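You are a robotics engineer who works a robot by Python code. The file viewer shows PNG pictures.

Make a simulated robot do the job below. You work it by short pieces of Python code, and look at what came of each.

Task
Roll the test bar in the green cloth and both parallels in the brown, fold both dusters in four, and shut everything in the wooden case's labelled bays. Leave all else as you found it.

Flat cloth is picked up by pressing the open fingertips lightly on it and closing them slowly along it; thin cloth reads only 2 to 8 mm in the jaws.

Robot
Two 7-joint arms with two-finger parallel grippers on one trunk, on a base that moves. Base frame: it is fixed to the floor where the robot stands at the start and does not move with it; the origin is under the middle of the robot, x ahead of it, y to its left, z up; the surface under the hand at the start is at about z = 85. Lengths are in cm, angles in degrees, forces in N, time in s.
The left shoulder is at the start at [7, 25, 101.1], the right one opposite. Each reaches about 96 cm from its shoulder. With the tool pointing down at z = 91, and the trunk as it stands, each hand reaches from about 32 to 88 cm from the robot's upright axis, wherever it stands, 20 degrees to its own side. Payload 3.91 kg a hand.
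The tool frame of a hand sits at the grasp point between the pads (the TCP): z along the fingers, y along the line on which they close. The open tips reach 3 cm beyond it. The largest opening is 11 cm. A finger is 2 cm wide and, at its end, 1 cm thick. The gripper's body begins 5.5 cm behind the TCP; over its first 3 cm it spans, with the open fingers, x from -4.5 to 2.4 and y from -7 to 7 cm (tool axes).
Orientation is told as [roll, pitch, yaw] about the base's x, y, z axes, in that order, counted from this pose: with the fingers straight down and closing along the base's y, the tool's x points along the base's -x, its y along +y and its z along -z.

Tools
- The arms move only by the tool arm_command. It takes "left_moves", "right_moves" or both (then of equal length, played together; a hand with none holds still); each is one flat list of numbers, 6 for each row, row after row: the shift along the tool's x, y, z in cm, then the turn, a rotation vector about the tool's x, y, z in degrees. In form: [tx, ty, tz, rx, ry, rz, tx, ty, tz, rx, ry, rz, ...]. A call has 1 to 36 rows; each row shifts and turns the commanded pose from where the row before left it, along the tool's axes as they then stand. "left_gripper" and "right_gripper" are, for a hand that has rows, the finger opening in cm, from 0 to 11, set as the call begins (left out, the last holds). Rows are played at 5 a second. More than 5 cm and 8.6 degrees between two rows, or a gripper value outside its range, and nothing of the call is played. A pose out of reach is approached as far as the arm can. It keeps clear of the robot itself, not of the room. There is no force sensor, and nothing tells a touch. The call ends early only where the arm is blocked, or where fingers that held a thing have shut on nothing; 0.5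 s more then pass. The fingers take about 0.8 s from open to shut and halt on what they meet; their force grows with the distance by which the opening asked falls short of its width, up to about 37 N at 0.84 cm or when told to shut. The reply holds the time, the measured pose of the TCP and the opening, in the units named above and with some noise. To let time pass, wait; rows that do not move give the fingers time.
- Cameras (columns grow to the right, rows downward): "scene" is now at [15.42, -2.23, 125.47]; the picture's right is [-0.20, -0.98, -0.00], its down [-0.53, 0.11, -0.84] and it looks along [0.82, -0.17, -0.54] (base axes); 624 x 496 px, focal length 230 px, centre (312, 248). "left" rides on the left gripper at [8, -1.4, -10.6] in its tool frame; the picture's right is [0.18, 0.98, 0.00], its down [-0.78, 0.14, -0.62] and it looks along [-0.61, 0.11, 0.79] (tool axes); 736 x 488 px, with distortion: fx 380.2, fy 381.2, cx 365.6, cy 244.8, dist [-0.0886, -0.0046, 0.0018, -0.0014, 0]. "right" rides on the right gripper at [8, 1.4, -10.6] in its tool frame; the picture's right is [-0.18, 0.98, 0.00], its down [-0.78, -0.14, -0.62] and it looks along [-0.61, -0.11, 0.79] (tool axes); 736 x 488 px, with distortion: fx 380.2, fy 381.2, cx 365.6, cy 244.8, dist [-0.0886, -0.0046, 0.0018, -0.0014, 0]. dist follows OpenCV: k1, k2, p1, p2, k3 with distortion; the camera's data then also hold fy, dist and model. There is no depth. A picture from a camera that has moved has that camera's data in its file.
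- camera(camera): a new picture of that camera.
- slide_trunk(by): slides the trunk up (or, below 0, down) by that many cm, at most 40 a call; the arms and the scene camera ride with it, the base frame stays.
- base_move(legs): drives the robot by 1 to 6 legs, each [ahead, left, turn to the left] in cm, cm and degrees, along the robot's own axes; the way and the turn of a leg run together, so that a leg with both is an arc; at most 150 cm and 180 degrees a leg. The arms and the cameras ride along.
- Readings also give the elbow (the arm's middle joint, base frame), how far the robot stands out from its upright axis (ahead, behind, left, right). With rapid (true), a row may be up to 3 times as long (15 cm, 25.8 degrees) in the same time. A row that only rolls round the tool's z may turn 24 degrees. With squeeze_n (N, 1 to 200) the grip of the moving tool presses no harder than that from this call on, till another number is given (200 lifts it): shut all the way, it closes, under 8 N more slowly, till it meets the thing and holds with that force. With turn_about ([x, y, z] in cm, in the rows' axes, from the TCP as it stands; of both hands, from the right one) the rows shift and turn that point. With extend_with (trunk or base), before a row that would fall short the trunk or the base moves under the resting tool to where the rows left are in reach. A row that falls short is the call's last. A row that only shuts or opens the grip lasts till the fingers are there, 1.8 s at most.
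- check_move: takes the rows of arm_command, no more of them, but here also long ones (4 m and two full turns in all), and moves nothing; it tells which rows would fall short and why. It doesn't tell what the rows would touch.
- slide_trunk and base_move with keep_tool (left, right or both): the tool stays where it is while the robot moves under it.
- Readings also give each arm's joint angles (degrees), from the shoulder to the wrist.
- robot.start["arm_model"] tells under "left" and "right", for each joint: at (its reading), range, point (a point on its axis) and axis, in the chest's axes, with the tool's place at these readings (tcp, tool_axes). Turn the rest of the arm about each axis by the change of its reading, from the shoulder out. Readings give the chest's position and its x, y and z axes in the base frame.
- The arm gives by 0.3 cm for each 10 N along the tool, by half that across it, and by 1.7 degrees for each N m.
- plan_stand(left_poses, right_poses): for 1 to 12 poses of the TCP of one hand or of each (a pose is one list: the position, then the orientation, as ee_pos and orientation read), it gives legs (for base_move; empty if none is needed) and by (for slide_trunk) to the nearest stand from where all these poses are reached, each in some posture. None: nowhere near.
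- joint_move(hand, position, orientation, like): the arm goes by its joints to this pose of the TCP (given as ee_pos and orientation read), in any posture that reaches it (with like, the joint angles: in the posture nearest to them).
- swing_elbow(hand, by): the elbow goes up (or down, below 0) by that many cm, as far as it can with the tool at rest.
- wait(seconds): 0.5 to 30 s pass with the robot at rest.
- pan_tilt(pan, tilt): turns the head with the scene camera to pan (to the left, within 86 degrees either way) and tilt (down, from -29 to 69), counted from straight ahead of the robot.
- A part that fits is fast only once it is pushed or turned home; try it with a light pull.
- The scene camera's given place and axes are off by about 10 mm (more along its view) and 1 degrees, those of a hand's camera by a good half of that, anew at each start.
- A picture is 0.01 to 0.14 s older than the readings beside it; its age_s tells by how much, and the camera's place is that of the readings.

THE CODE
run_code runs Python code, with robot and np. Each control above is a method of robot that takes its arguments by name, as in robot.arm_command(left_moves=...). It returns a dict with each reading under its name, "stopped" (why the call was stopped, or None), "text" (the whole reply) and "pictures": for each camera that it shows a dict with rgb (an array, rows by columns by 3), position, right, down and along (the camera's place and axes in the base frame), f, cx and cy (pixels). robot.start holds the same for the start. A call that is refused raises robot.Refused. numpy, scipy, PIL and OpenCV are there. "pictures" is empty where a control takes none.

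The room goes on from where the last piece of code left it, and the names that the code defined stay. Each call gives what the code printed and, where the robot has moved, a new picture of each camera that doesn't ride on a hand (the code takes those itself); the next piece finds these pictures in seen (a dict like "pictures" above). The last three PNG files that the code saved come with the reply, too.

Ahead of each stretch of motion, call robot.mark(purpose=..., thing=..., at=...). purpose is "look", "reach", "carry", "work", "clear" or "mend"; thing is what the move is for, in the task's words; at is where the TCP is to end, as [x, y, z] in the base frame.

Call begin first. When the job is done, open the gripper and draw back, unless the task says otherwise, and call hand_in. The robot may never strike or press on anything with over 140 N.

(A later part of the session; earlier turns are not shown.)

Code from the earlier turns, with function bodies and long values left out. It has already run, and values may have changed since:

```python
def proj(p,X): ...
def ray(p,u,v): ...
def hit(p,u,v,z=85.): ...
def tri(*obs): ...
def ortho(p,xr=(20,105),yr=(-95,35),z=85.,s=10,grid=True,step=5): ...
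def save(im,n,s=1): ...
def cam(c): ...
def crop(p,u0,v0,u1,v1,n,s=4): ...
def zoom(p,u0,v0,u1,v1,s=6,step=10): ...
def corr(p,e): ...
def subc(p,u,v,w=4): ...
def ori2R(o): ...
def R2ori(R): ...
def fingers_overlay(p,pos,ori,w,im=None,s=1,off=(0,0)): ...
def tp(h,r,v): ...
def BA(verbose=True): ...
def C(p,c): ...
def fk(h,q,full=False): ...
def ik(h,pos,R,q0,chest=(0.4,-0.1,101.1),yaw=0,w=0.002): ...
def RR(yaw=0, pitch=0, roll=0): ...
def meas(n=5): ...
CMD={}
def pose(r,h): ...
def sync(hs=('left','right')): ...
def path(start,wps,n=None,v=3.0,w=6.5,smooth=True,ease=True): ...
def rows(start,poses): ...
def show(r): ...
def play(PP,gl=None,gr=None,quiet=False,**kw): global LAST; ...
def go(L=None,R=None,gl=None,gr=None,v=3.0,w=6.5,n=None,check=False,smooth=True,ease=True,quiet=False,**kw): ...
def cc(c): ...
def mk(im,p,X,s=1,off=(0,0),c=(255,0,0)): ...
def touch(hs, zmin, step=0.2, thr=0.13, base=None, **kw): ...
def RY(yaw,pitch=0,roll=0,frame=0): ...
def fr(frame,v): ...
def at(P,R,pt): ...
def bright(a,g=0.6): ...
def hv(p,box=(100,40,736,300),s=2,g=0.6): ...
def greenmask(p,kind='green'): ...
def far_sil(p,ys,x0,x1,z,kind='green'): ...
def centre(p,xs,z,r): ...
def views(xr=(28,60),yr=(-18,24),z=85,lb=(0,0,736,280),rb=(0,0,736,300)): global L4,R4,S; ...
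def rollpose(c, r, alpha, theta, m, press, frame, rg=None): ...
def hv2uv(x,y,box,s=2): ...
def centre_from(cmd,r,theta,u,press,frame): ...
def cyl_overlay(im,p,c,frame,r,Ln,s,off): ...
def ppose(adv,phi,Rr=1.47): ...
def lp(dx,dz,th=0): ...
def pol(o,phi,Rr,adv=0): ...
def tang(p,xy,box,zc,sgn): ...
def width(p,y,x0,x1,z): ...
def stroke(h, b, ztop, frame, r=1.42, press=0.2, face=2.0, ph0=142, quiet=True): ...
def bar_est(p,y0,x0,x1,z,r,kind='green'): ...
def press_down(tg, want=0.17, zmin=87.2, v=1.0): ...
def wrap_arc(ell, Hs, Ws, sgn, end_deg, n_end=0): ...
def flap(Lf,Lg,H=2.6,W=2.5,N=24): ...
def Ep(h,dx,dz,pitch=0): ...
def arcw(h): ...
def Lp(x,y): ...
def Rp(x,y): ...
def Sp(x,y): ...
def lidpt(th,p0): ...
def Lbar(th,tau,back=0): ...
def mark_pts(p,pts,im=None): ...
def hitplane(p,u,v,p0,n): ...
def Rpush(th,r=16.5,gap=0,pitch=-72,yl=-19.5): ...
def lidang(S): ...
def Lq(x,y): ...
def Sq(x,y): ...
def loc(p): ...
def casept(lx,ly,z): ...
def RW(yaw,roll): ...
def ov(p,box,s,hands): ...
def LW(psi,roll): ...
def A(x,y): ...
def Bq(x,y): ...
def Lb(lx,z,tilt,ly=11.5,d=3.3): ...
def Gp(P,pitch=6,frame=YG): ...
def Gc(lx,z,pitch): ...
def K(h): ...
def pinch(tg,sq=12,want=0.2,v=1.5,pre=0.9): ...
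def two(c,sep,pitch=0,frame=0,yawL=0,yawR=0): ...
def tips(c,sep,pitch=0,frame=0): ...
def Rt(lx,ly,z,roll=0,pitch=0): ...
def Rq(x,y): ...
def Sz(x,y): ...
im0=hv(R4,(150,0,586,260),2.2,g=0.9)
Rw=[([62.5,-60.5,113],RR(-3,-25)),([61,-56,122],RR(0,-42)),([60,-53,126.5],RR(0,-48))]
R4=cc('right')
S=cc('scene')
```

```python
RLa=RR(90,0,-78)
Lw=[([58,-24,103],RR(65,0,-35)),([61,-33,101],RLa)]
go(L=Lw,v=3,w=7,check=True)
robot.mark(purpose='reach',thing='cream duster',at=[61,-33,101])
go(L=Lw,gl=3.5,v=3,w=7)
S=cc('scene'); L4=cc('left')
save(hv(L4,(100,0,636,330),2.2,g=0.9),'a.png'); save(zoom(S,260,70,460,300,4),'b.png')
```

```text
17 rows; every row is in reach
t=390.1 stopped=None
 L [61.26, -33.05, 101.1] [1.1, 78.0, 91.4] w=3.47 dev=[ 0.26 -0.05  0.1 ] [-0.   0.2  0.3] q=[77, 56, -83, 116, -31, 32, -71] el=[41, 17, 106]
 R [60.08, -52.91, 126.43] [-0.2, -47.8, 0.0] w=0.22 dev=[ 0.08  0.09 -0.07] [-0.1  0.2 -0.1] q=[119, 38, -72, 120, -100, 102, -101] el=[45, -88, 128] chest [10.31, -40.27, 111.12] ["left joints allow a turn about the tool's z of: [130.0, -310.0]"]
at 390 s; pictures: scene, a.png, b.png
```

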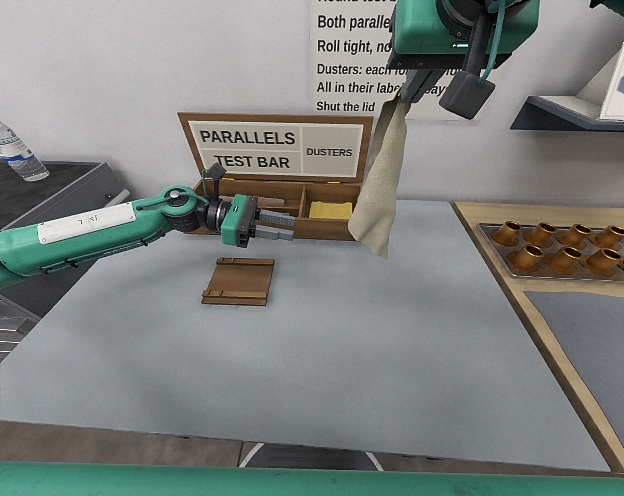

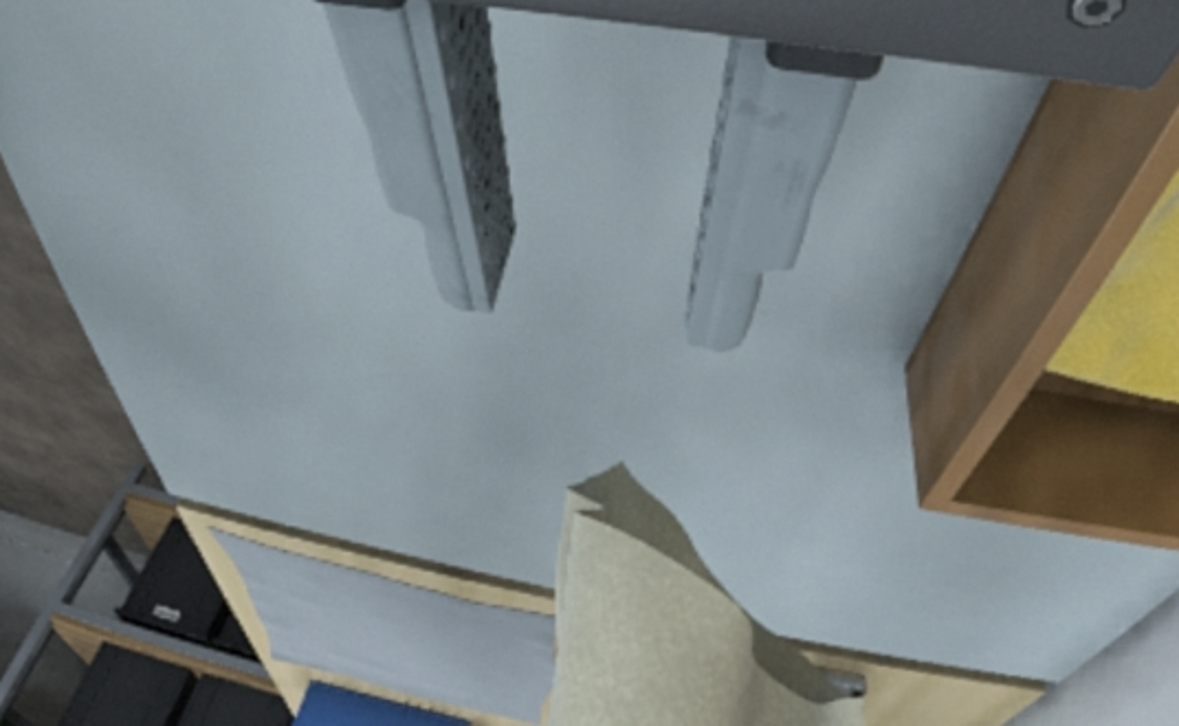

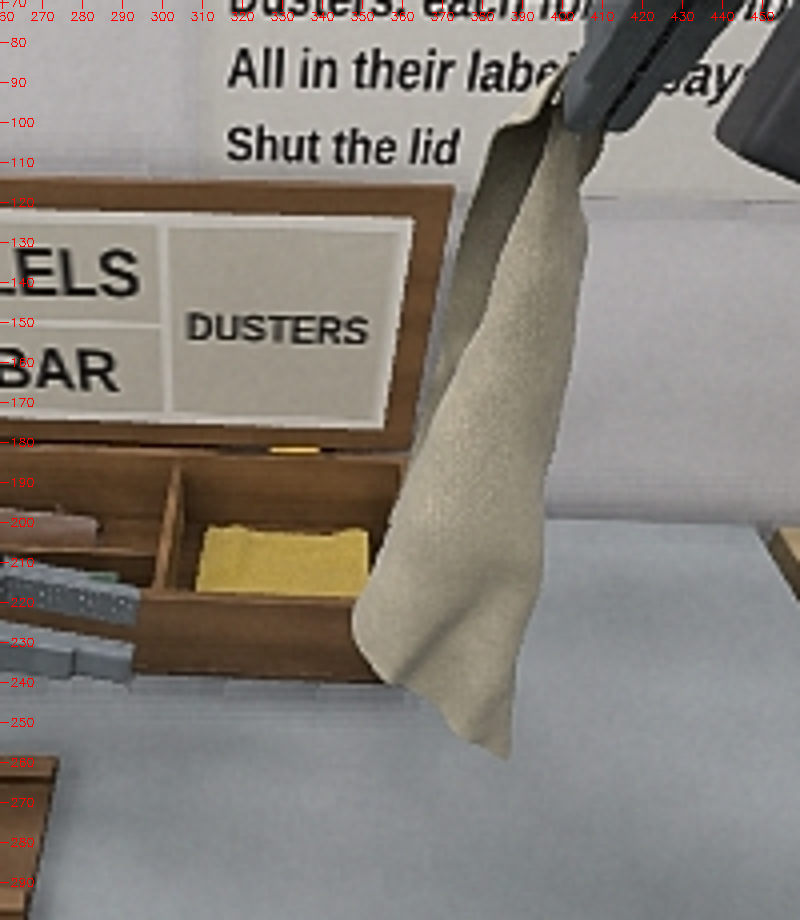

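```python
save(bright(zoom(L4,220,0,420,140,6),0.85),'a.png')
Bl=(100,0,636,330)
def Lq(x,y): return (L4,)+hv2uv(x,y,Bl,2.2)
def Sz(x,y): return (S,260+(x+.5)/4-.5,70+(y+.5)/4-.5)
print('bottom',tri(Lq(622,462),Sz(507,760)),tri(Lq(567,488),Sz(507,760)))
print('left bulge',tri(Lq(570,512),Sz(353,635)),tri(Lq(600,511),Sz(353,635)))
for q in((570,512),(745,622),(780,680),(830,700),(862,700),(860,680),(760,630)):
    print(q,[hitplane(*Lq(*q),[0,y,0],[0,1,0]).round(1) for y in(-47,-50,-54,-58)])
```

```text
bottom (array([ 61.56, -57.81,  90.77]), array([0.05, 0.05])) (array([ 59.5 , -56.83,  93.09]), array([0.04, 0.04]))
left bulge (array([ 61.1 , -47.13,  99.98]), array([0.72, 0.72])) (array([ 61.84, -47.32,  99.52]), array([0.56, 0.56]))
(570, 512) [array([ 60.7, -47. ,  99.4]), array([ 60.4, -50. ,  97.8]), array([ 60.1, -54. ,  95.7]), array([ 59.8, -58. ,  93.6])]
(745, 622) [array([ 65.9, -47. , 101.6]), array([ 66.3, -50. , 100.3]), array([ 66.9, -54. ,  98.6]), array([ 67.5, -58. ,  96.9])]
(780, 680) [array([ 66.8, -47. , 102.9]), array([ 67.4, -50. , 101.8]), array([ 68.2, -54. , 100.4]), array([ 68.9, -58. ,  98.9])]
(830, 700) [array([ 68.1, -47. , 103.2]), array([ 68.9, -50. , 102.2]), array([ 69.8, -54. , 100.7]), array([ 70.8, -58. ,  99.3])]
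(862, 700) [array([ 68.9, -47. , 103.1]), array([ 69.8, -50. , 102. ]), array([ 70.9, -54. , 100.6]), array([ 72. , -58. ,  99.1])]
(860, 680) [array([ 68.9, -47. , 102.6]), array([ 69.7, -50. , 101.5]), array([ 70.9, -54. ,  99.9]), array([ 72. , -58. ,  98.4])]
(760, 630) [array([ 66.3, -47. , 101.7]), array([ 66.8, -50. , 100.5]), array([ 67.4, -54. ,  98.8]), array([ 68.1, -58. ,  97.1])]
at 390 s; pictures: a.png
```

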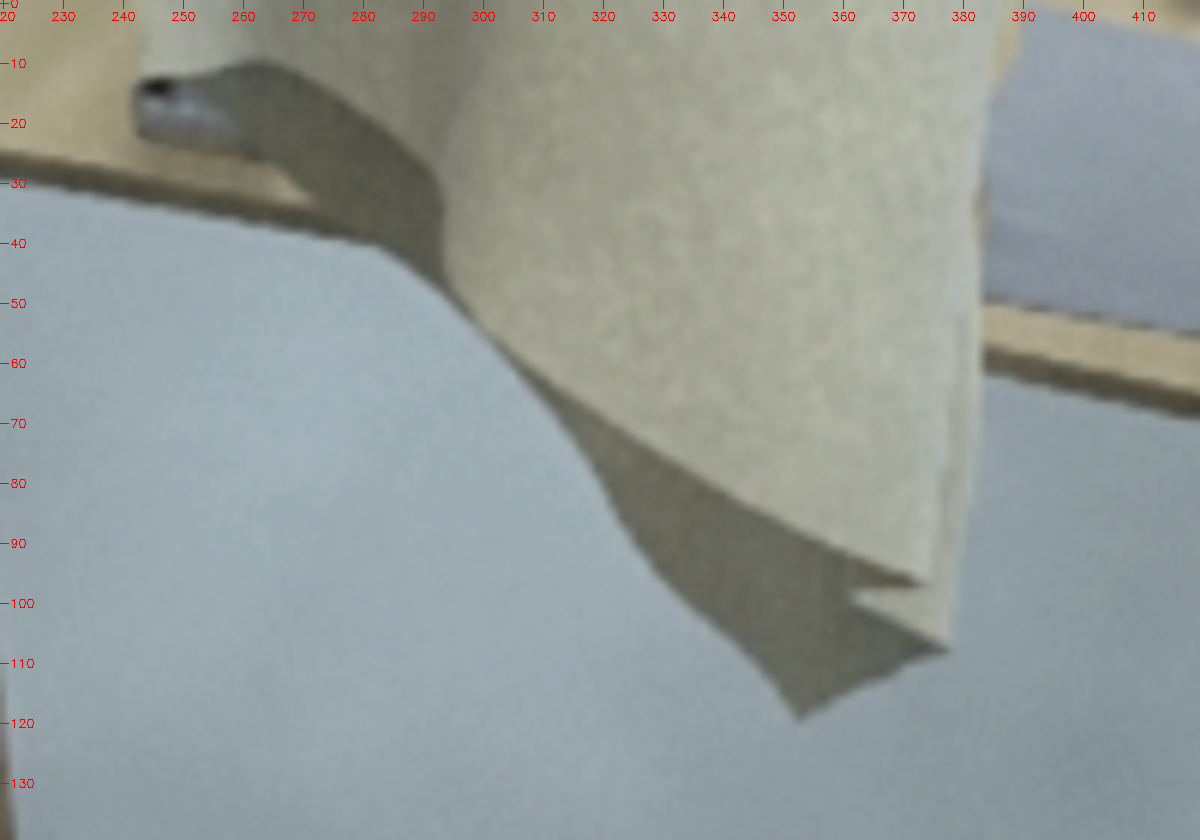

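```python
tipR=CMD['right'][0]+CMD['right'][1]@[0,0,3]
def Rrot(psi,dz=0,pitch=-48): return at(tipR+[0,0,dz],RY(0,pitch,0,psi),[0,0,3])
Rw=[Rrot(25,-0.7),Rrot(50,-1.5),Rrot(75,-2.2)]
go(R=Rw,w=5,check=True)
robot.mark(purpose='work',thing='cream duster',at=list(Rw[-1][0]))
go(R=Rw,w=5)
LAST=robot.wait(seconds=1.0)
S=cc('scene'); L4=cc('left')
save(bright(zoom(L4,250,0,450,160,6),0.85),'a.png'); save(zoom(S,260,70,460,300,4),'b.png')
```

```text
19 rows; right hand would fall short: row 17, 18 (row 17: joint 7 at its end (1 is at the shoulder); short by 0.2 cm and 4.0 degrees; another posture of the arm reaches the last pose; with extend_with the robot looks for a place from which the rows are in reach)
t=394.5 stopped=None
 L [61.23, -33.07, 101.09] [1.2, 77.9, 91.4] w=3.47 dev=[ 0.23 -0.07  0.09] [0.1 0.3 0.2] q=[77, 56, -84, 116, -31, 32, -71] el=[41, 17, 106]
 R [61.43, -54.96, 124.45] [0.1, -47.9, 66.7] w=0.22 dev=[-0.22  0.19  0.15] [-0.1  0.1 -8.2] q=[74, 24, -15, 112, -91, 111, -172] el=[53, -81, 103] chest [10.39, -40.26, 111.19] ['right hand out of reach, approached as far as the arm can: row 17 (row 17: joint 7 at its end (1 is at the shoulder); short by 0.2 cm and 4.0 degrees)', "right joints allow a turn about the tool's z of: [340.0, 0.0]"]
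at 396 s; pictures: scene, a.png, b.png
```

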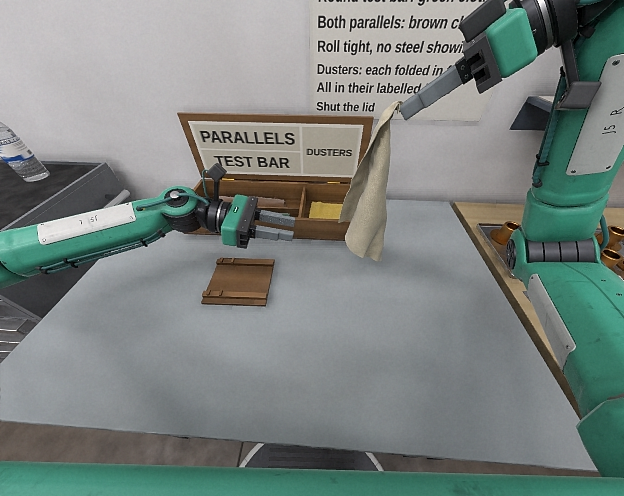

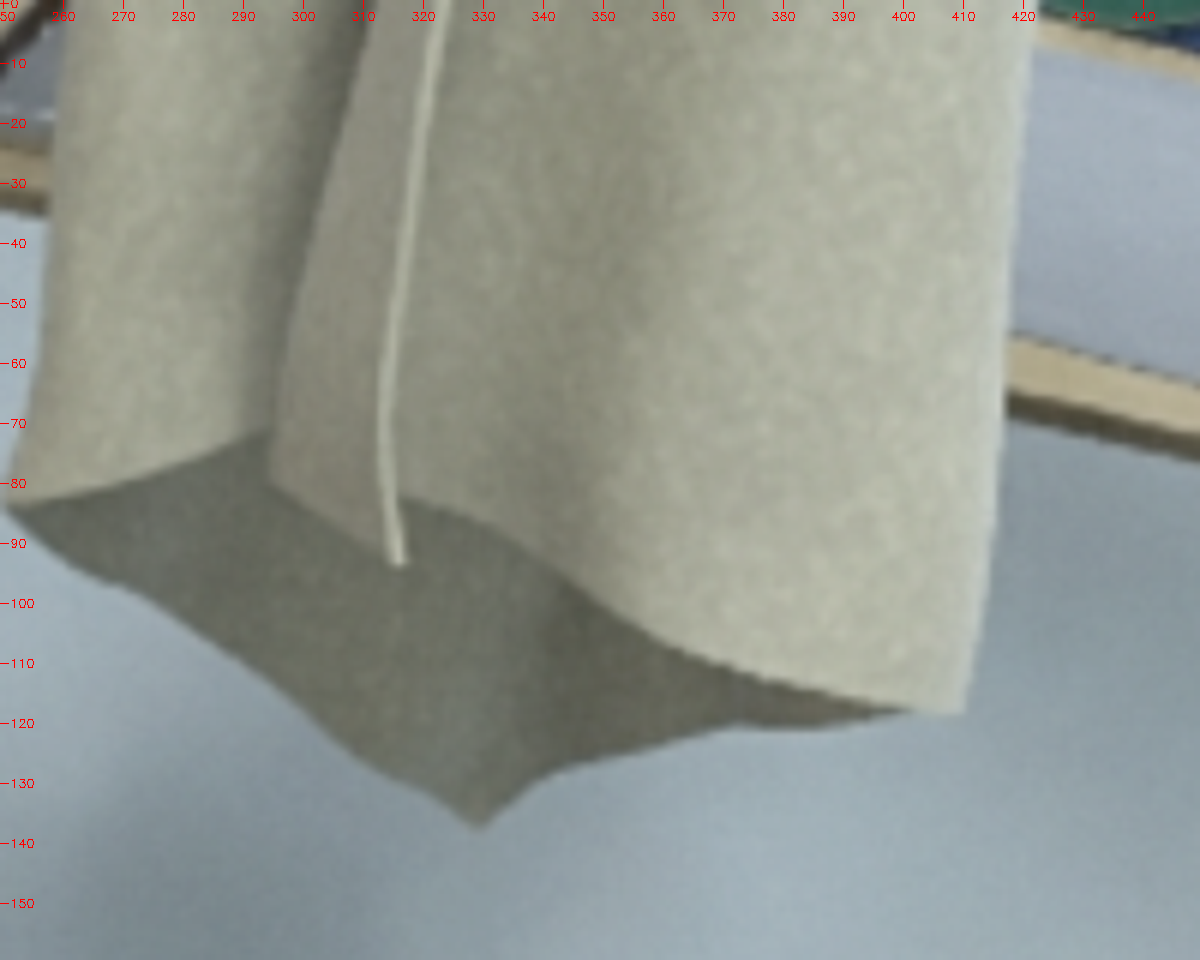

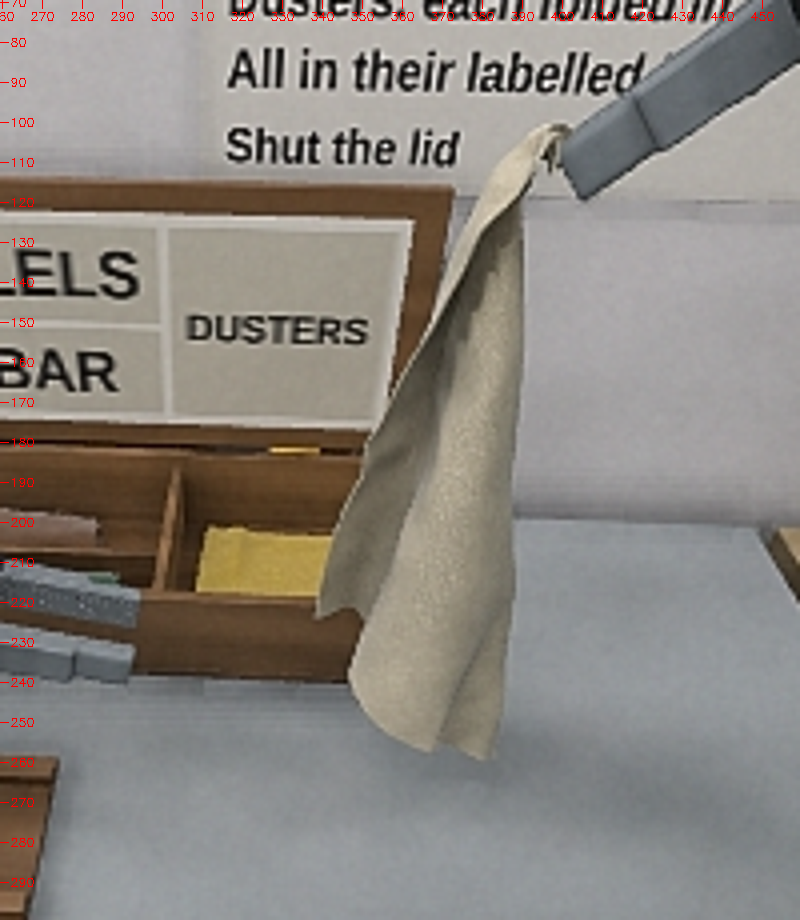

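```python
sync(('right',))
S=cc('scene'); L4=cc('left')
save(np.hstack([bright(zoom(L4,280,40,360,130,8),0.85),zoom(S,325,180,375,240,12)]),'a.png')
print('corner',tri((L4,316,93.5),(S,338.4,223.8)))
print('lower edge',tri((L4,295,80),(S,348.5,221.5)))
for v in(70,40,5):
    u={70:313.5,40:317,5:323}[v]; print(v,[hitplane(L4,u,v,[0,y,0],[0,1,0]).round(1) for y in(-45.5,-46.5)])
```

```text
corner (array([ 64.31, -45.73,  99.5 ]), array([0.04, 0.04]))
lower edge (array([ 65.96, -48.19,  98.84]), array([0.04, 0.04]))
70 [array([ 64.6, -45.5, 101.1]), array([ 64.7, -46.5, 100.6])]
40 [array([ 64.5, -45.5, 102.8]), array([ 64.6, -46.5, 102.4])]
5 [array([ 64.4, -45.5, 104.6]), array([ 64.5, -46.5, 104.3])]
at 397 s; pictures: a.png
```

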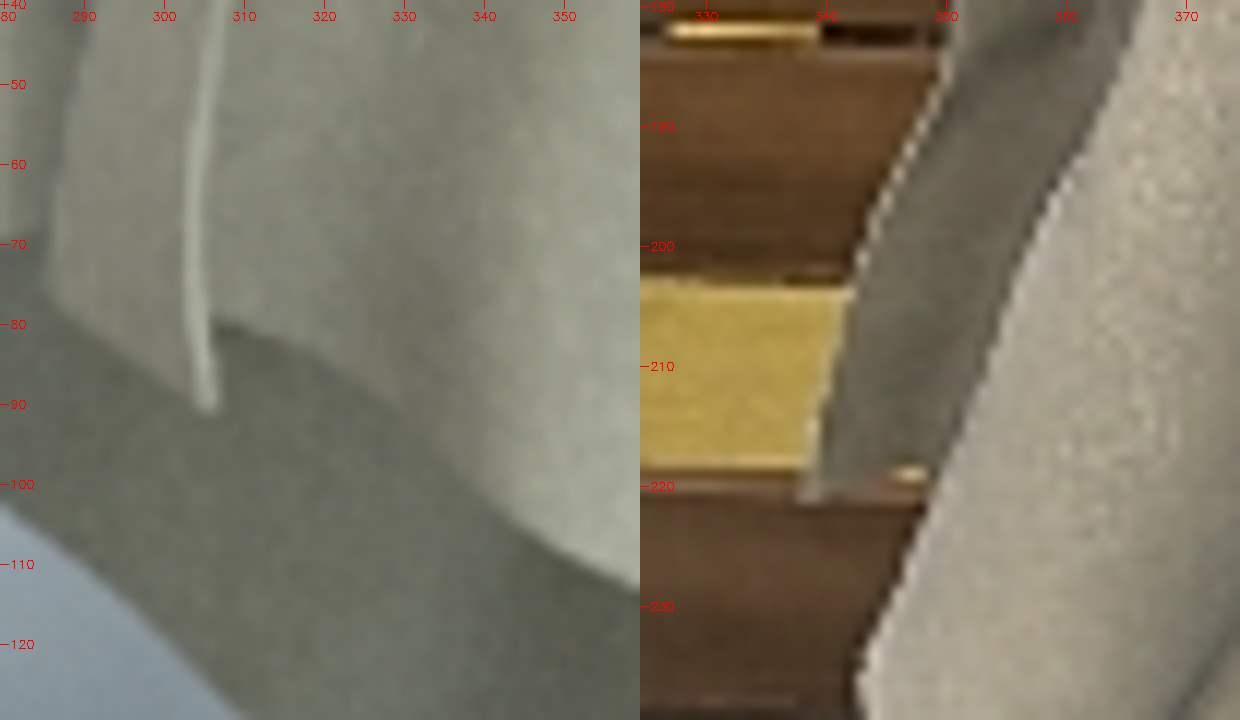

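```python
RLb=RY(90,0,-80,18); dL=RLb@[0,0,1]
TG=np.array([65.4,-47.75,100.7])
Lw=[at(TG-9*dL+[-0.3,0,-0.5],RY(90,0,-79,9),[0,0,3]),at(TG-4.2*dL,RLb,[0,0,3])]
r=go(L=Lw+[at(TG,RLb,[0,0,3])],v=2,check=True)
if 'every row' in r['text']:
    robot.mark(purpose='reach',thing='cream duster',at=list(at(TG,RLb,[0,0,3])[0]))
    go(L=Lw,v=2)
    S=cc('scene'); L4=cc('left')
    save(np.hstack([bright(zoom(L4,270,30,470,230,4),0.85),zoom(S,305,180,385,260,10)]),'a.png')
```

```text
8 rows; every row is in reach
t=398.2 stopped=None
 L [63.47, -41.13, 102.07] [0.2, 80.1, 108.2] w=3.47 dev=[ 0.26 -0.12  0.12] [-0.1  0.   0. ] q=[97, 44, -107, 121, -39, -6, -52] el=[47, 11, 114]
 R [61.44, -54.95, 124.48] [0.1, -48.0, 66.7] w=0.22 dev=[-0.01 -0.03  0.  ] [ 0.1 -0.   0. ] q=[74, 24, -15, 112, -91, 111, -172] el=[53, -81, 103] chest [10.4, -40.29, 111.19] ["left joints allow a turn about the tool's z of: [170.0, -360.0]"]
at 399 s; pictures: scene, a.png
```

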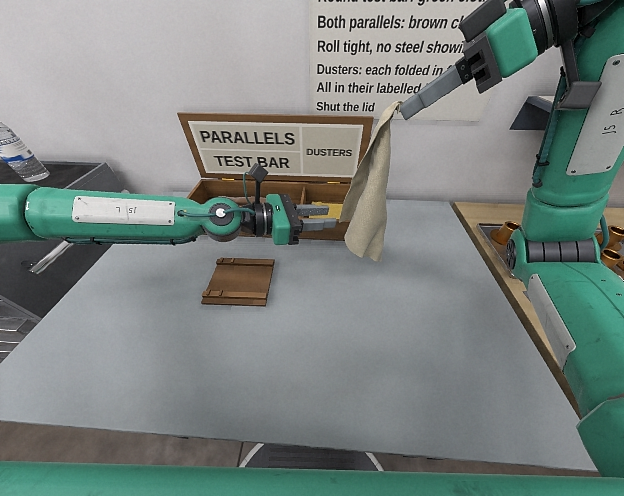

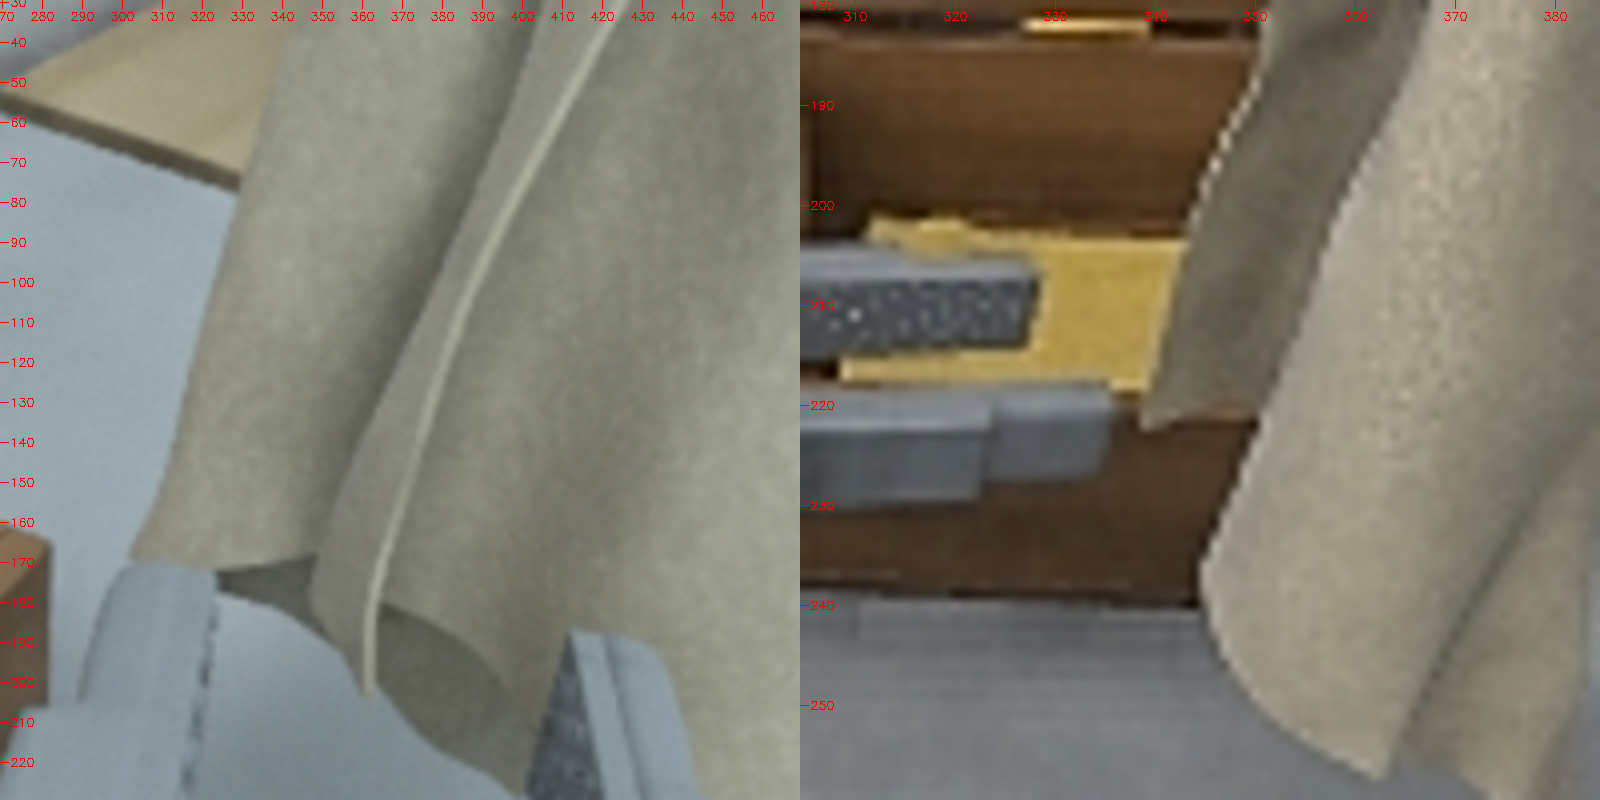

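```python
X,e=tri((L4,361.5,203.5),(S,338.6,222.3)); print(X,e,'tool',(X-np.array(LAST['left_ee_pos']))@RLb)
TG=X+2.1*dL+1.1*RLb[:,0]+np.array([0.0,0.1,-0.1])
print(TG)
go(L=[at(TG,RLb,[0,0,3])],v=1.4,quiet=True)
L4=cc('left'); im0=bright(zoom(L4,270,60,470,260,4),0.85)
go(L=[],gl=0,n=1,squeeze_n=15)
S=cc('scene'); L4=cc('left')
save(np.hstack([im0,bright(zoom(L4,270,60,470,260,4),0.85)]),'a.png'); save(zoom(S,305,180,385,260,8),'b.png')
```

```text
[ 64.73 -45.84  99.65] [0.1 0.1] tool [-1.53776998  0.25713883  5.21509761]
[ 65.42810316 -47.8885406  100.26862736]
t=402.9 stopped=None
 L [64.82, -45.14, 100.89] [-0.5, 80.0, 107.5] w=0.2 dev=[ 0.3  -0.06  0.1 ] [ 0.  -0.1 -0. ] q=[96, 37, -108, 117, -38, -9, -53] el=[50, 7, 114]
 R [61.45, -54.99, 124.47] [0.1, -48.0, 66.7] w=0.22 dev=[ 0.   -0.07 -0.01] [ 0.1 -0.   0. ] q=[74, 24, -15, 112, -91, 111, -172] el=[53, -81, 103] chest [10.42, -40.31, 111.2] ["left joints allow a turn about the tool's z of: [170.0, -360.0]"]
at 403 s; pictures: scene, a.png, b.png
```

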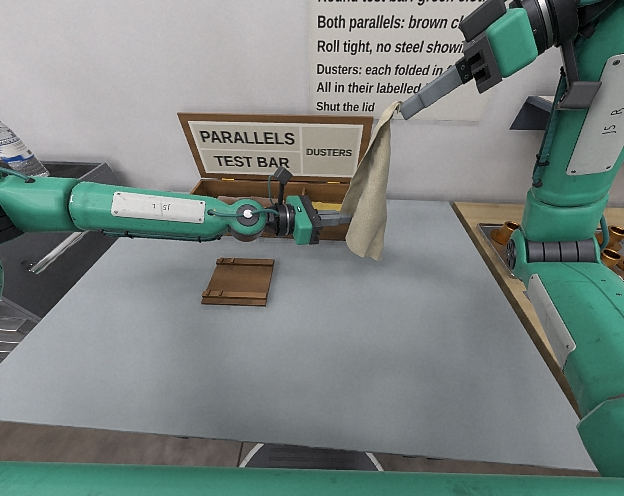

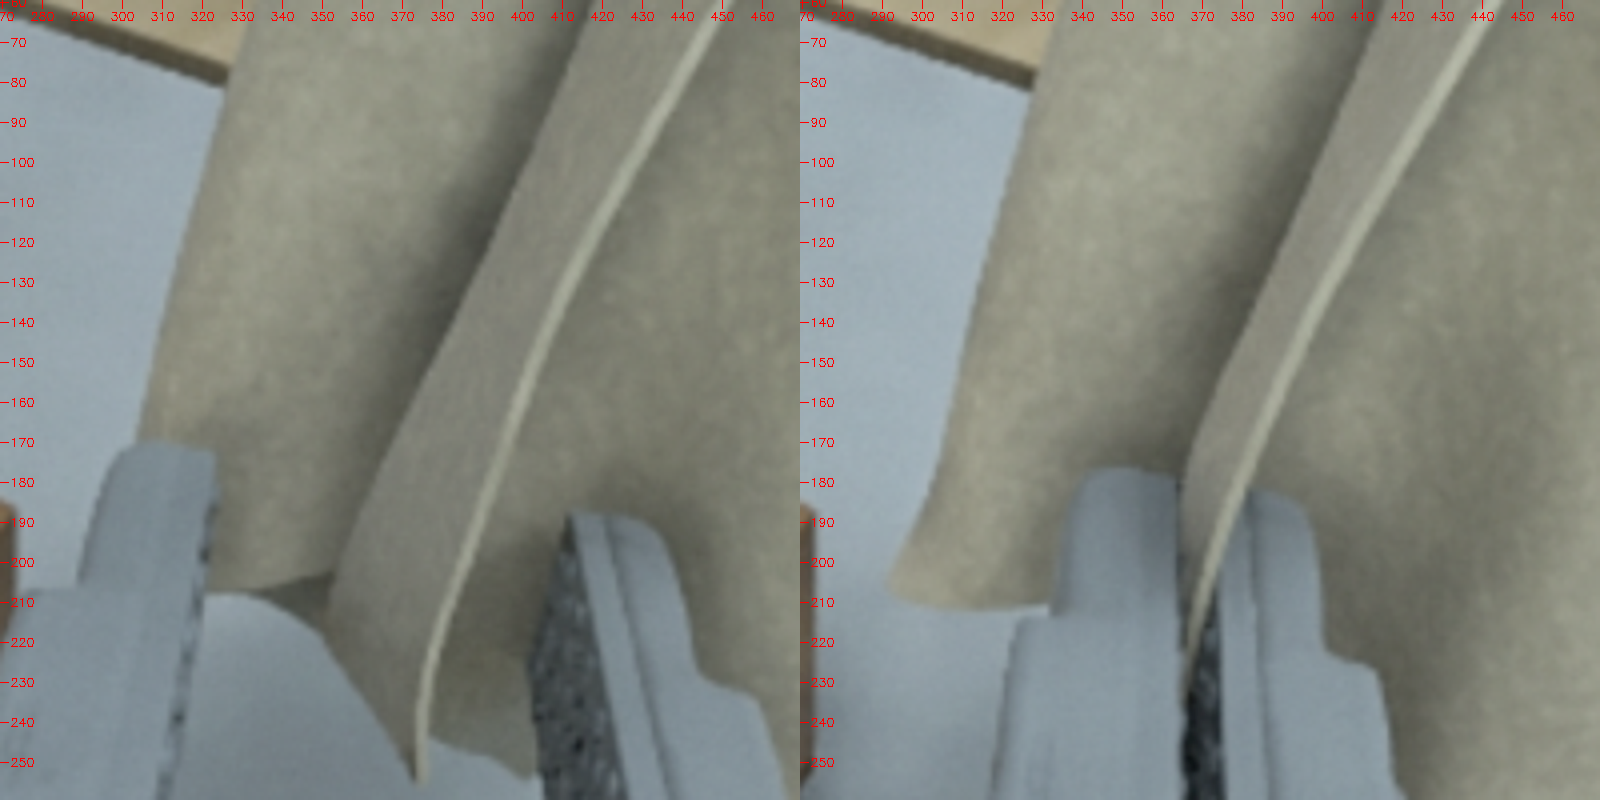

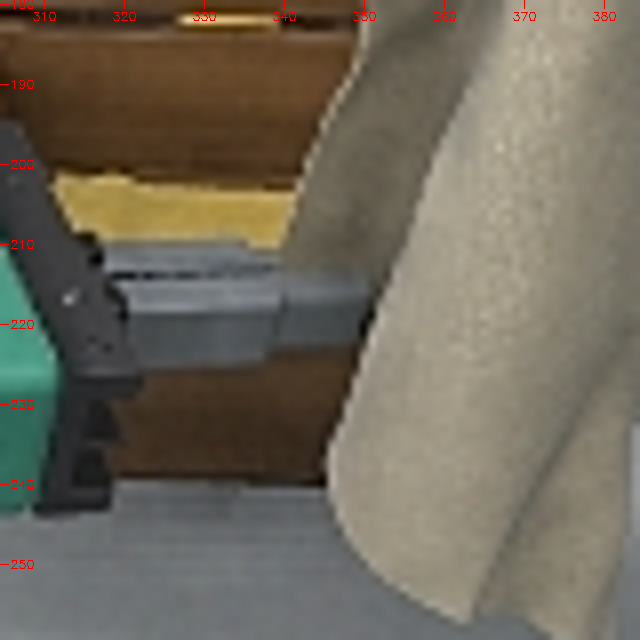

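```python
PLp=[0.8,0,1.6]; PRp=[-0.7,0,2.6]
pL=tp('left',LAST,PLp); pR=tp('right',LAST,PRp)-[-0.2,0.4,0.4]; print(pL,pR,np.linalg.norm(pR-pL))
def pair(c,d,sep,RL_,RR_):
    d=np.array(d,float); d/=np.linalg.norm(d); c=np.array(c,float)
    return at(c-d*sep/2-[0.22,-0.07,0.1],RL_,PLp),at(c+d*sep/2+[-0.2,0.4,0.4],RR_,PRp)
W=[pair([62.5,-48.5,113],[-0.1,-0.55,0.83],22.2,RY(90,0,-62,12),RY(0,-42,0,60)),
   pair([59,-46.5,114.5],[-0.05,-0.88,0.47],22.2,RY(90,-8,-38,5),RY(0,-36,0,52)),
   pair([55,-45.5,115.5],[0,-1,0],22.4,RY(90,-12,-18,0),RY(0,-30,0,45))]
Lw=[w[0] for w in W]; Rw=[w[1] for w in W]
r=go(L=Lw,R=Rw,v=2.2,w=6,check=True)
if 'every row' in r['text']:
    robot.mark(purpose='work',thing='cream duster',at=list(Lw[-1][0]))
    go(L=Lw,R=Rw,v=2.2,w=6)
    S=cc('scene'); L4=cc('left'); R4=cc('right')
    save(np.vstack([hv(L4,(100,0,636,260),2,g=0.85),hv(R4,(100,0,636,260),2,g=0.85)]),'a.png'); save(zoom(S,220,100,480,340,4),'b.png')
```

```text
[ 65.34889165 -46.77099771 101.4000197 ] [ 62.59536493 -53.18341481 122.85046445] 22.557096058020722
14 rows; every row is in reach
t=406.6 stopped=None
 L [54.69, -33.1, 116.82] [-11.8, 18.0, 90.2] w=0.2 dev=[ 0.24 -0.11  0.18] [-0.   0.2  0.1] q=[154, 32, -124, 119, -44, 55, -23] el=[33, 5, 142]
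 R [53.37, -57.66, 117.78] [0.3, -30.2, 44.9] w=0.22 dev=[-0.08 -0.01 -0.02] [0.3 0.  0.1] q=[90, 49, -45, 128, -79, 101, -144] el=[44, -95, 113] chest [10.28, -40.36, 111.13] ["left joints allow a turn about the tool's z of: [170.0, -220.0]", "right joints allow a turn about the tool's z of: [320.0, -30.0]"]
at 407 s; pictures: scene, a.png, b.png
```

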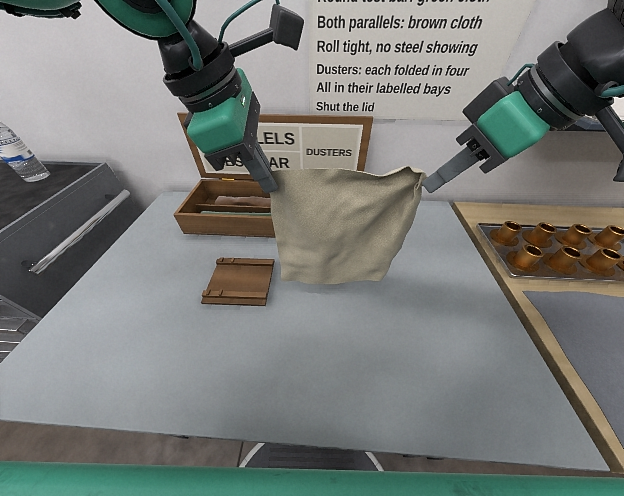

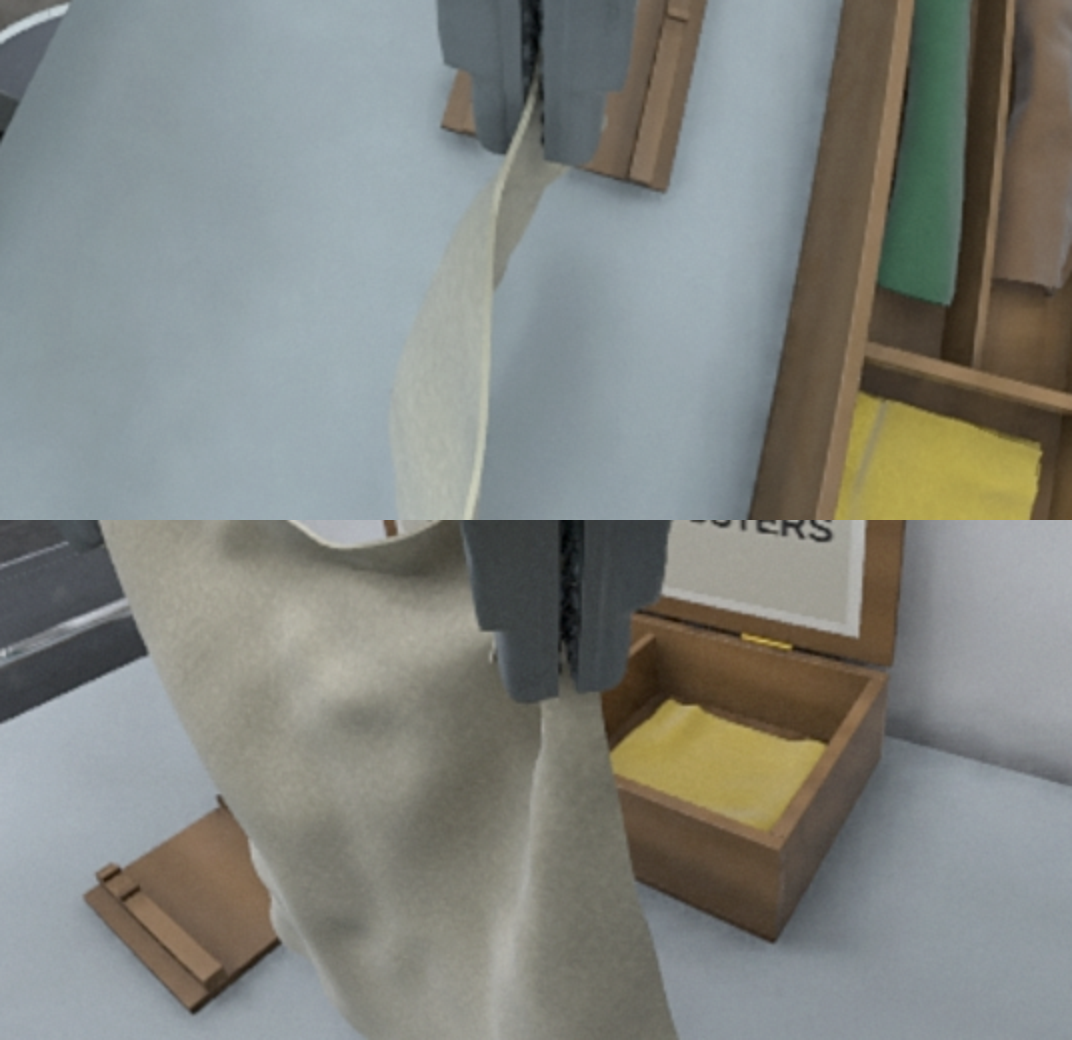

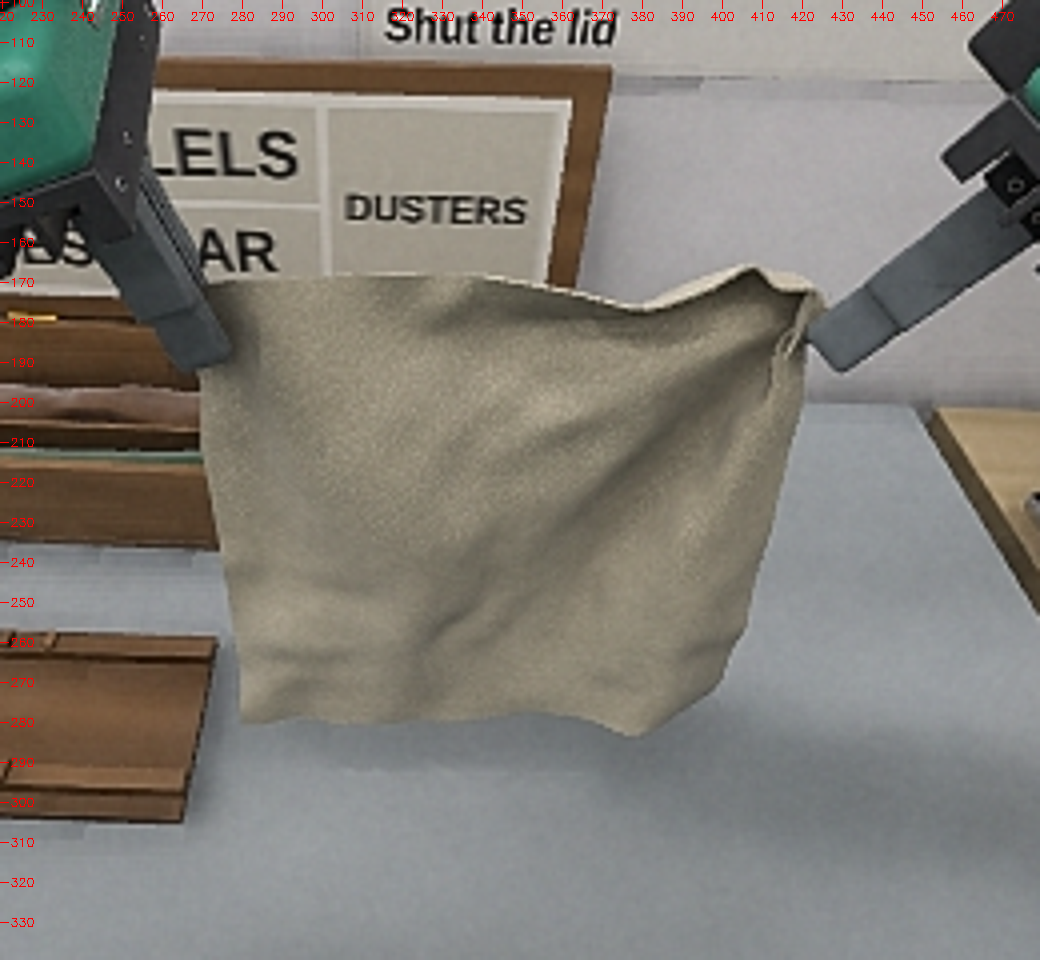

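```python
def pr2(x,z,sep,Lp,Lr,Rp_,Ry,yc=-45.6): return pair([x,yc,z],[0,-1,0],sep,RY(90,Lp,Lr,0),RY(0,Rp_,0,Ry))
W=[pr2(62,115.8,23.0,-12,-17,-29,45),pr2(66.5,114.5,23.5,-12,-16,-27,45),pr2(63,109.2,23.6,-10,-15,-21,45),pr2(55,102.3,23.6,-5,-13,-12,45),pr2(47,97,23.6,0,-12,-5,45),pr2(42.5,95.2,23.6,4,-12,0,45)]
Lw=[w[0] for w in W]; Rw=[w[1] for w in W]
r=go(L=Lw,R=Rw,v=2.0,w=6,check=True)
if 'every row' in r['text']:
    robot.mark(purpose='work',thing='cream duster',at=list(Lw[-1][0]))
    go(L=Lw,R=Rw,v=2.0,w=6)
    S=cc('scene'); L4=cc('left'); R4=cc('right')
    save(np.vstack([hv(L4,(0,0,736,300),1.6,g=0.85),hv(R4,(0,0,736,300),1.6,g=0.85)]),'a.png'); save(ortho(S,(34,72),(-68,-24),z=85,s=24,step=2),'b.png')
```

```text
26 rows; right hand would fall short: row 25 (row 25: joint 4 at its end (1 is at the shoulder); short by 1.2 cm and 1.0 degrees; the last pose is in reach with the trunk moved by -5.0 cm; with extend_with the robot looks for a place from which the rows are in reach)
at 410 s; pictures: scene
```

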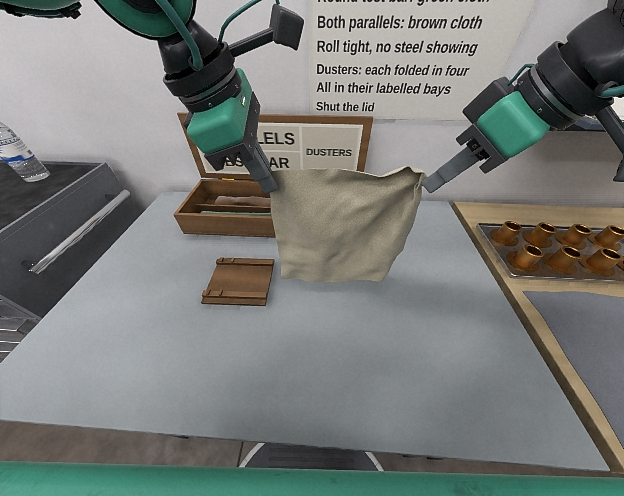

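```python
W=[pr2(63,116,23.0,-12,-17,-29,45),pr2(68.3,114.6,23.5,-12,-16,-27,45),pr2(65.2,109.2,23.6,-10,-15,-21,45),pr2(57.5,102.3,23.6,-5,-13,-12,45),pr2(49.5,97,23.6,0,-12,-3,45),pr2(45,95.2,23.6,4,-12,3,45)]
Lw=[w[0] for w in W]; Rw=[w[1] for w in W]
r=go(L=Lw,R=Rw,v=2.0,w=6,check=True)
if 'every row' in r['text']:
    robot.mark(purpose='work',thing='cream duster',at=list(Lw[-1][0]))
    go(L=Lw,R=Rw,v=2.0,w=6)
    S=cc('scene'); L4=cc('left'); R4=cc('right')
    save(np.vstack([hv(L4,(0,0,736,300),1.6,g=0.85),hv(R4,(0,0,736,300),1.6,g=0.85)]),'a.png'); save(ortho(S,(34,72),(-68,-24),z=85,s=24,step=2),'b.png')
```

```text
27 rows; every row is in reach
t=415.4 stopped=None
 L [45.19, -32.73, 96.64] [4.0, 11.9, 89.9] w=0.2 dev=[ 0.3  -0.11  0.15] [ 0.1 -0.  -0.1] q=[138, 25, -132, 136, -58, 40, -10] el=[42, 0, 138]
 R [44.32, -57.33, 98.29] [0.2, 3.1, 45.0] w=0.22 dev=[-0.08  0.07  0.06] [ 0.1  0.2 -0. ] q=[88, 47, -75, 141, -78, 102, -130] el=[46, -93, 111] chest [10.31, -40.34, 111.27] ["left joints allow a turn about the tool's z of: [170.0, -210.0]", "right joints allow a turn about the tool's z of: [310.0, -40.0]"]
at 416 s; pictures: scene, a.png, b.png
```

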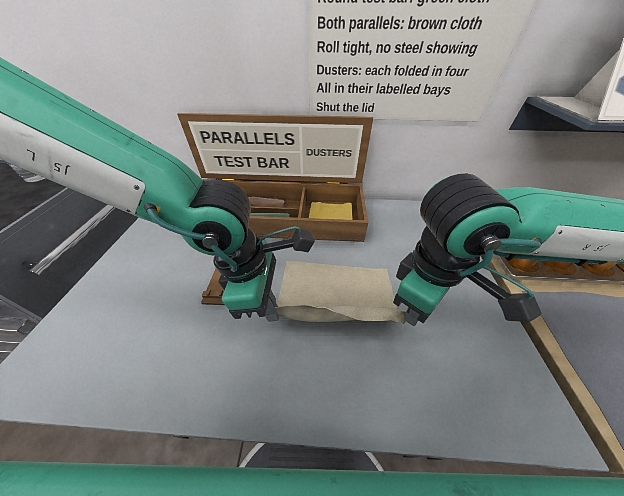

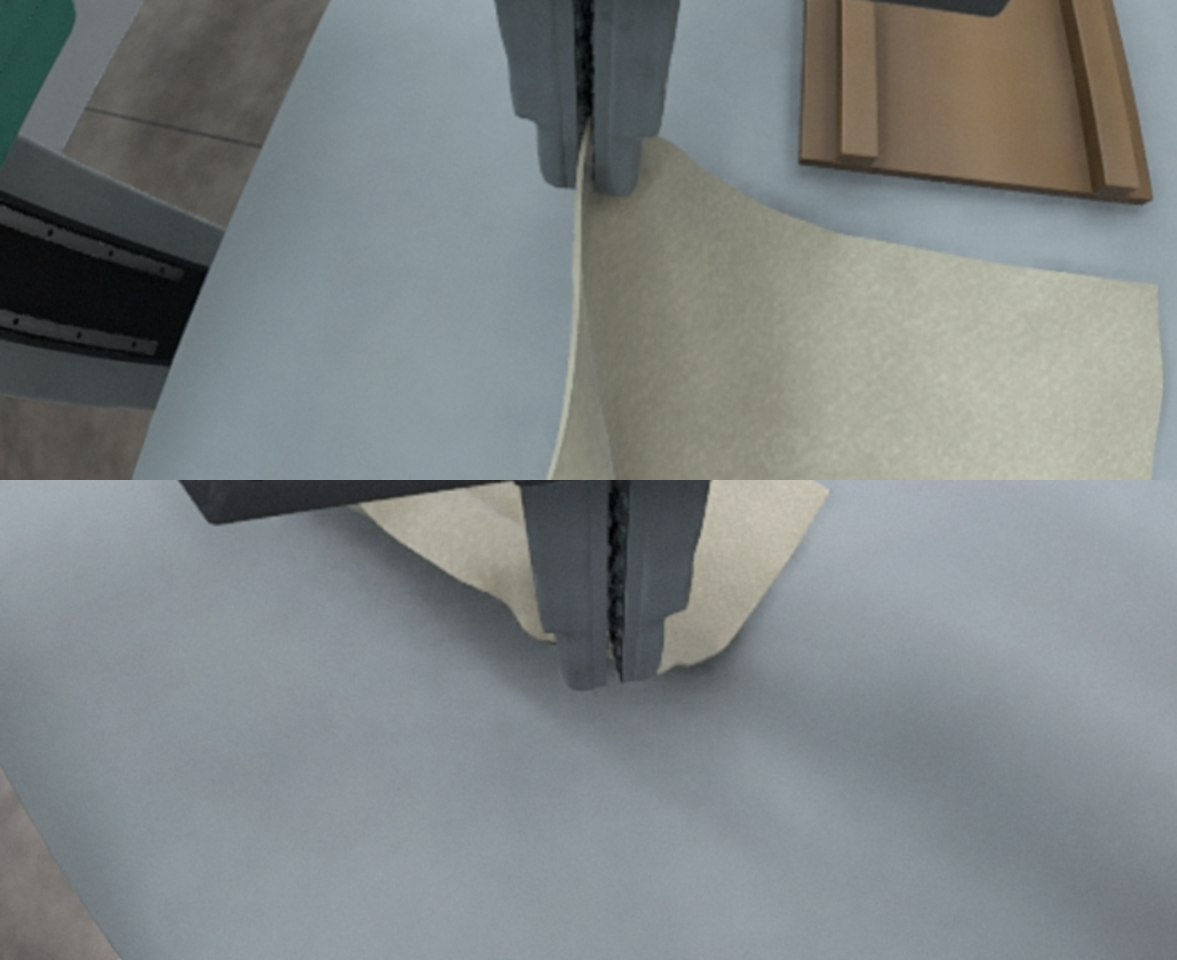

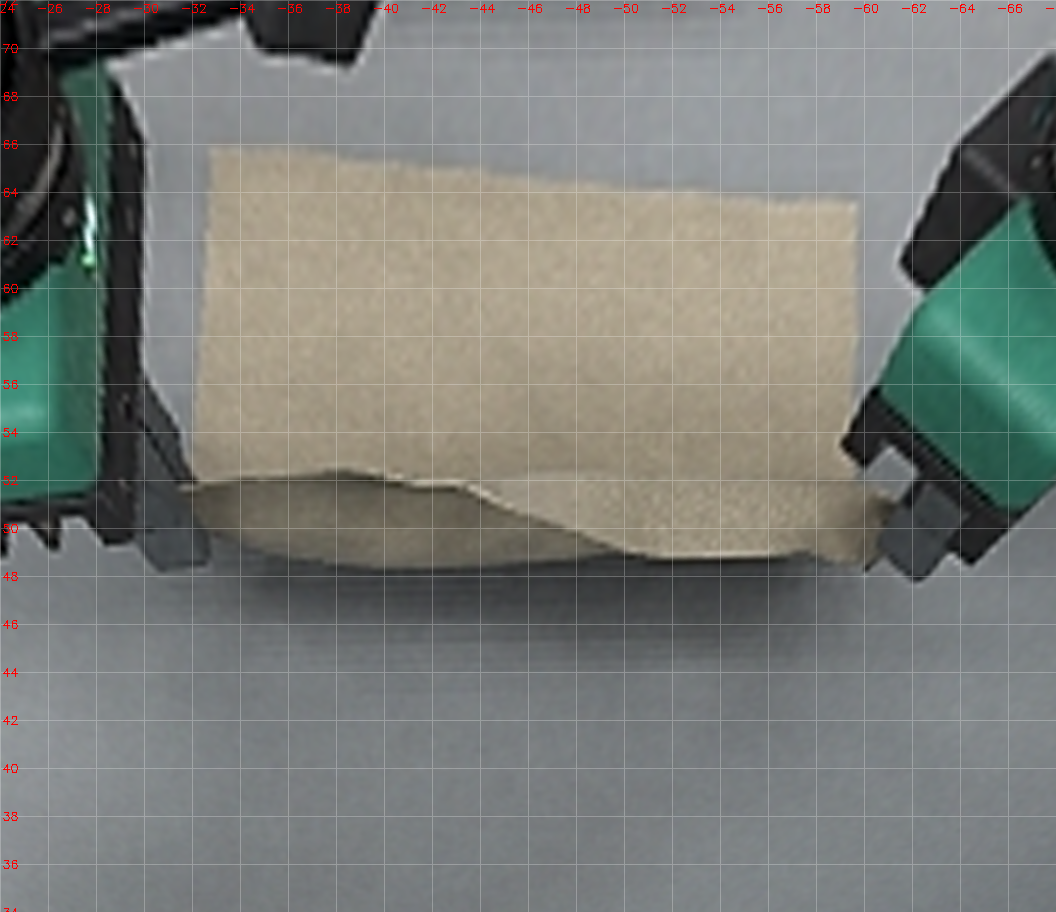

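```python
B3=(0,0,736,300)
cl=hit(L4,*hv2uv(1157,285,B3,1.6),85.05); cr=hit(R4,*hv2uv(829,10,B3,1.6),85.4); print(cl.round(2),cr.round(2))
def Lt(P,pitch,roll): return at(np.array(P,float)-[0.25,-0.08,0.12],RY(90,pitch,roll,-4),[0,0,3])
def Rc(P,pitch): return at(np.array(P,float),RY(45,pitch,0,0),PRp)
Lw=[Lt([51.5,-33.4,92.3],9,-10),Lt([58.5,-33.6,89.3],16,-7),Lt([cl[0]-2.3,cl[1]-1.1,86.4],20,-4)]
Rw=[Rc([50.8,-57.2,93.6],5),Rc([57.5,-57.6,90.2],8),Rc([cr[0]-0.8,cr[1]+1.1,86.9],8)]
r=go(L=Lw,R=Rw,v=1.7,w=6,check=True)
if 'every row' in r['text']:
    robot.mark(purpose='work',thing='cream duster',at=list(Lw[-1][0]))
    go(L=Lw,R=Rw,v=1.7,w=6)
    S=cc('scene'); L4=cc('left'); R4=cc('right')
    save(np.vstack([hv(L4,(0,0,736,300),1.6,g=0.85),hv(R4,(0,0,736,300),1.6,g=0.85)]),'a.png'); save(ortho(S,(44,74),(-68,-26),z=85,s=26,step=2),'b.png')
```

```text
[ 65.5  -33.05  85.05] [ 63.1  -59.45  85.4 ]
15 rows; every row is in reach
t=419.1 stopped=None
 L [64.28, -34.07, 89.17] [19.8, 4.1, 86.1] w=0.2 dev=[ 0.3  -0.13  0.08] [-0.1 -0.2  0.1] q=[111, 18, -126, 92, -48, 70, -40] el=[53, -5, 124]
 R [61.98, -58.84, 89.49] [5.8, 5.4, 45.2] w=0.22 dev=[-0.2   0.01 -0.05] [ 0.3 -0.1 -0.1] q=[79, 44, -80, 110, -90, 98, -159] el=[47, -92, 106] chest [10.4, -40.37, 111.21] ["left joints allow a turn about the tool's z of: [140.0, -230.0]", "right joints allow a turn about the tool's z of: [330.0, -10.0]"]
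at 419 s; pictures: scene, a.png, b.png
```

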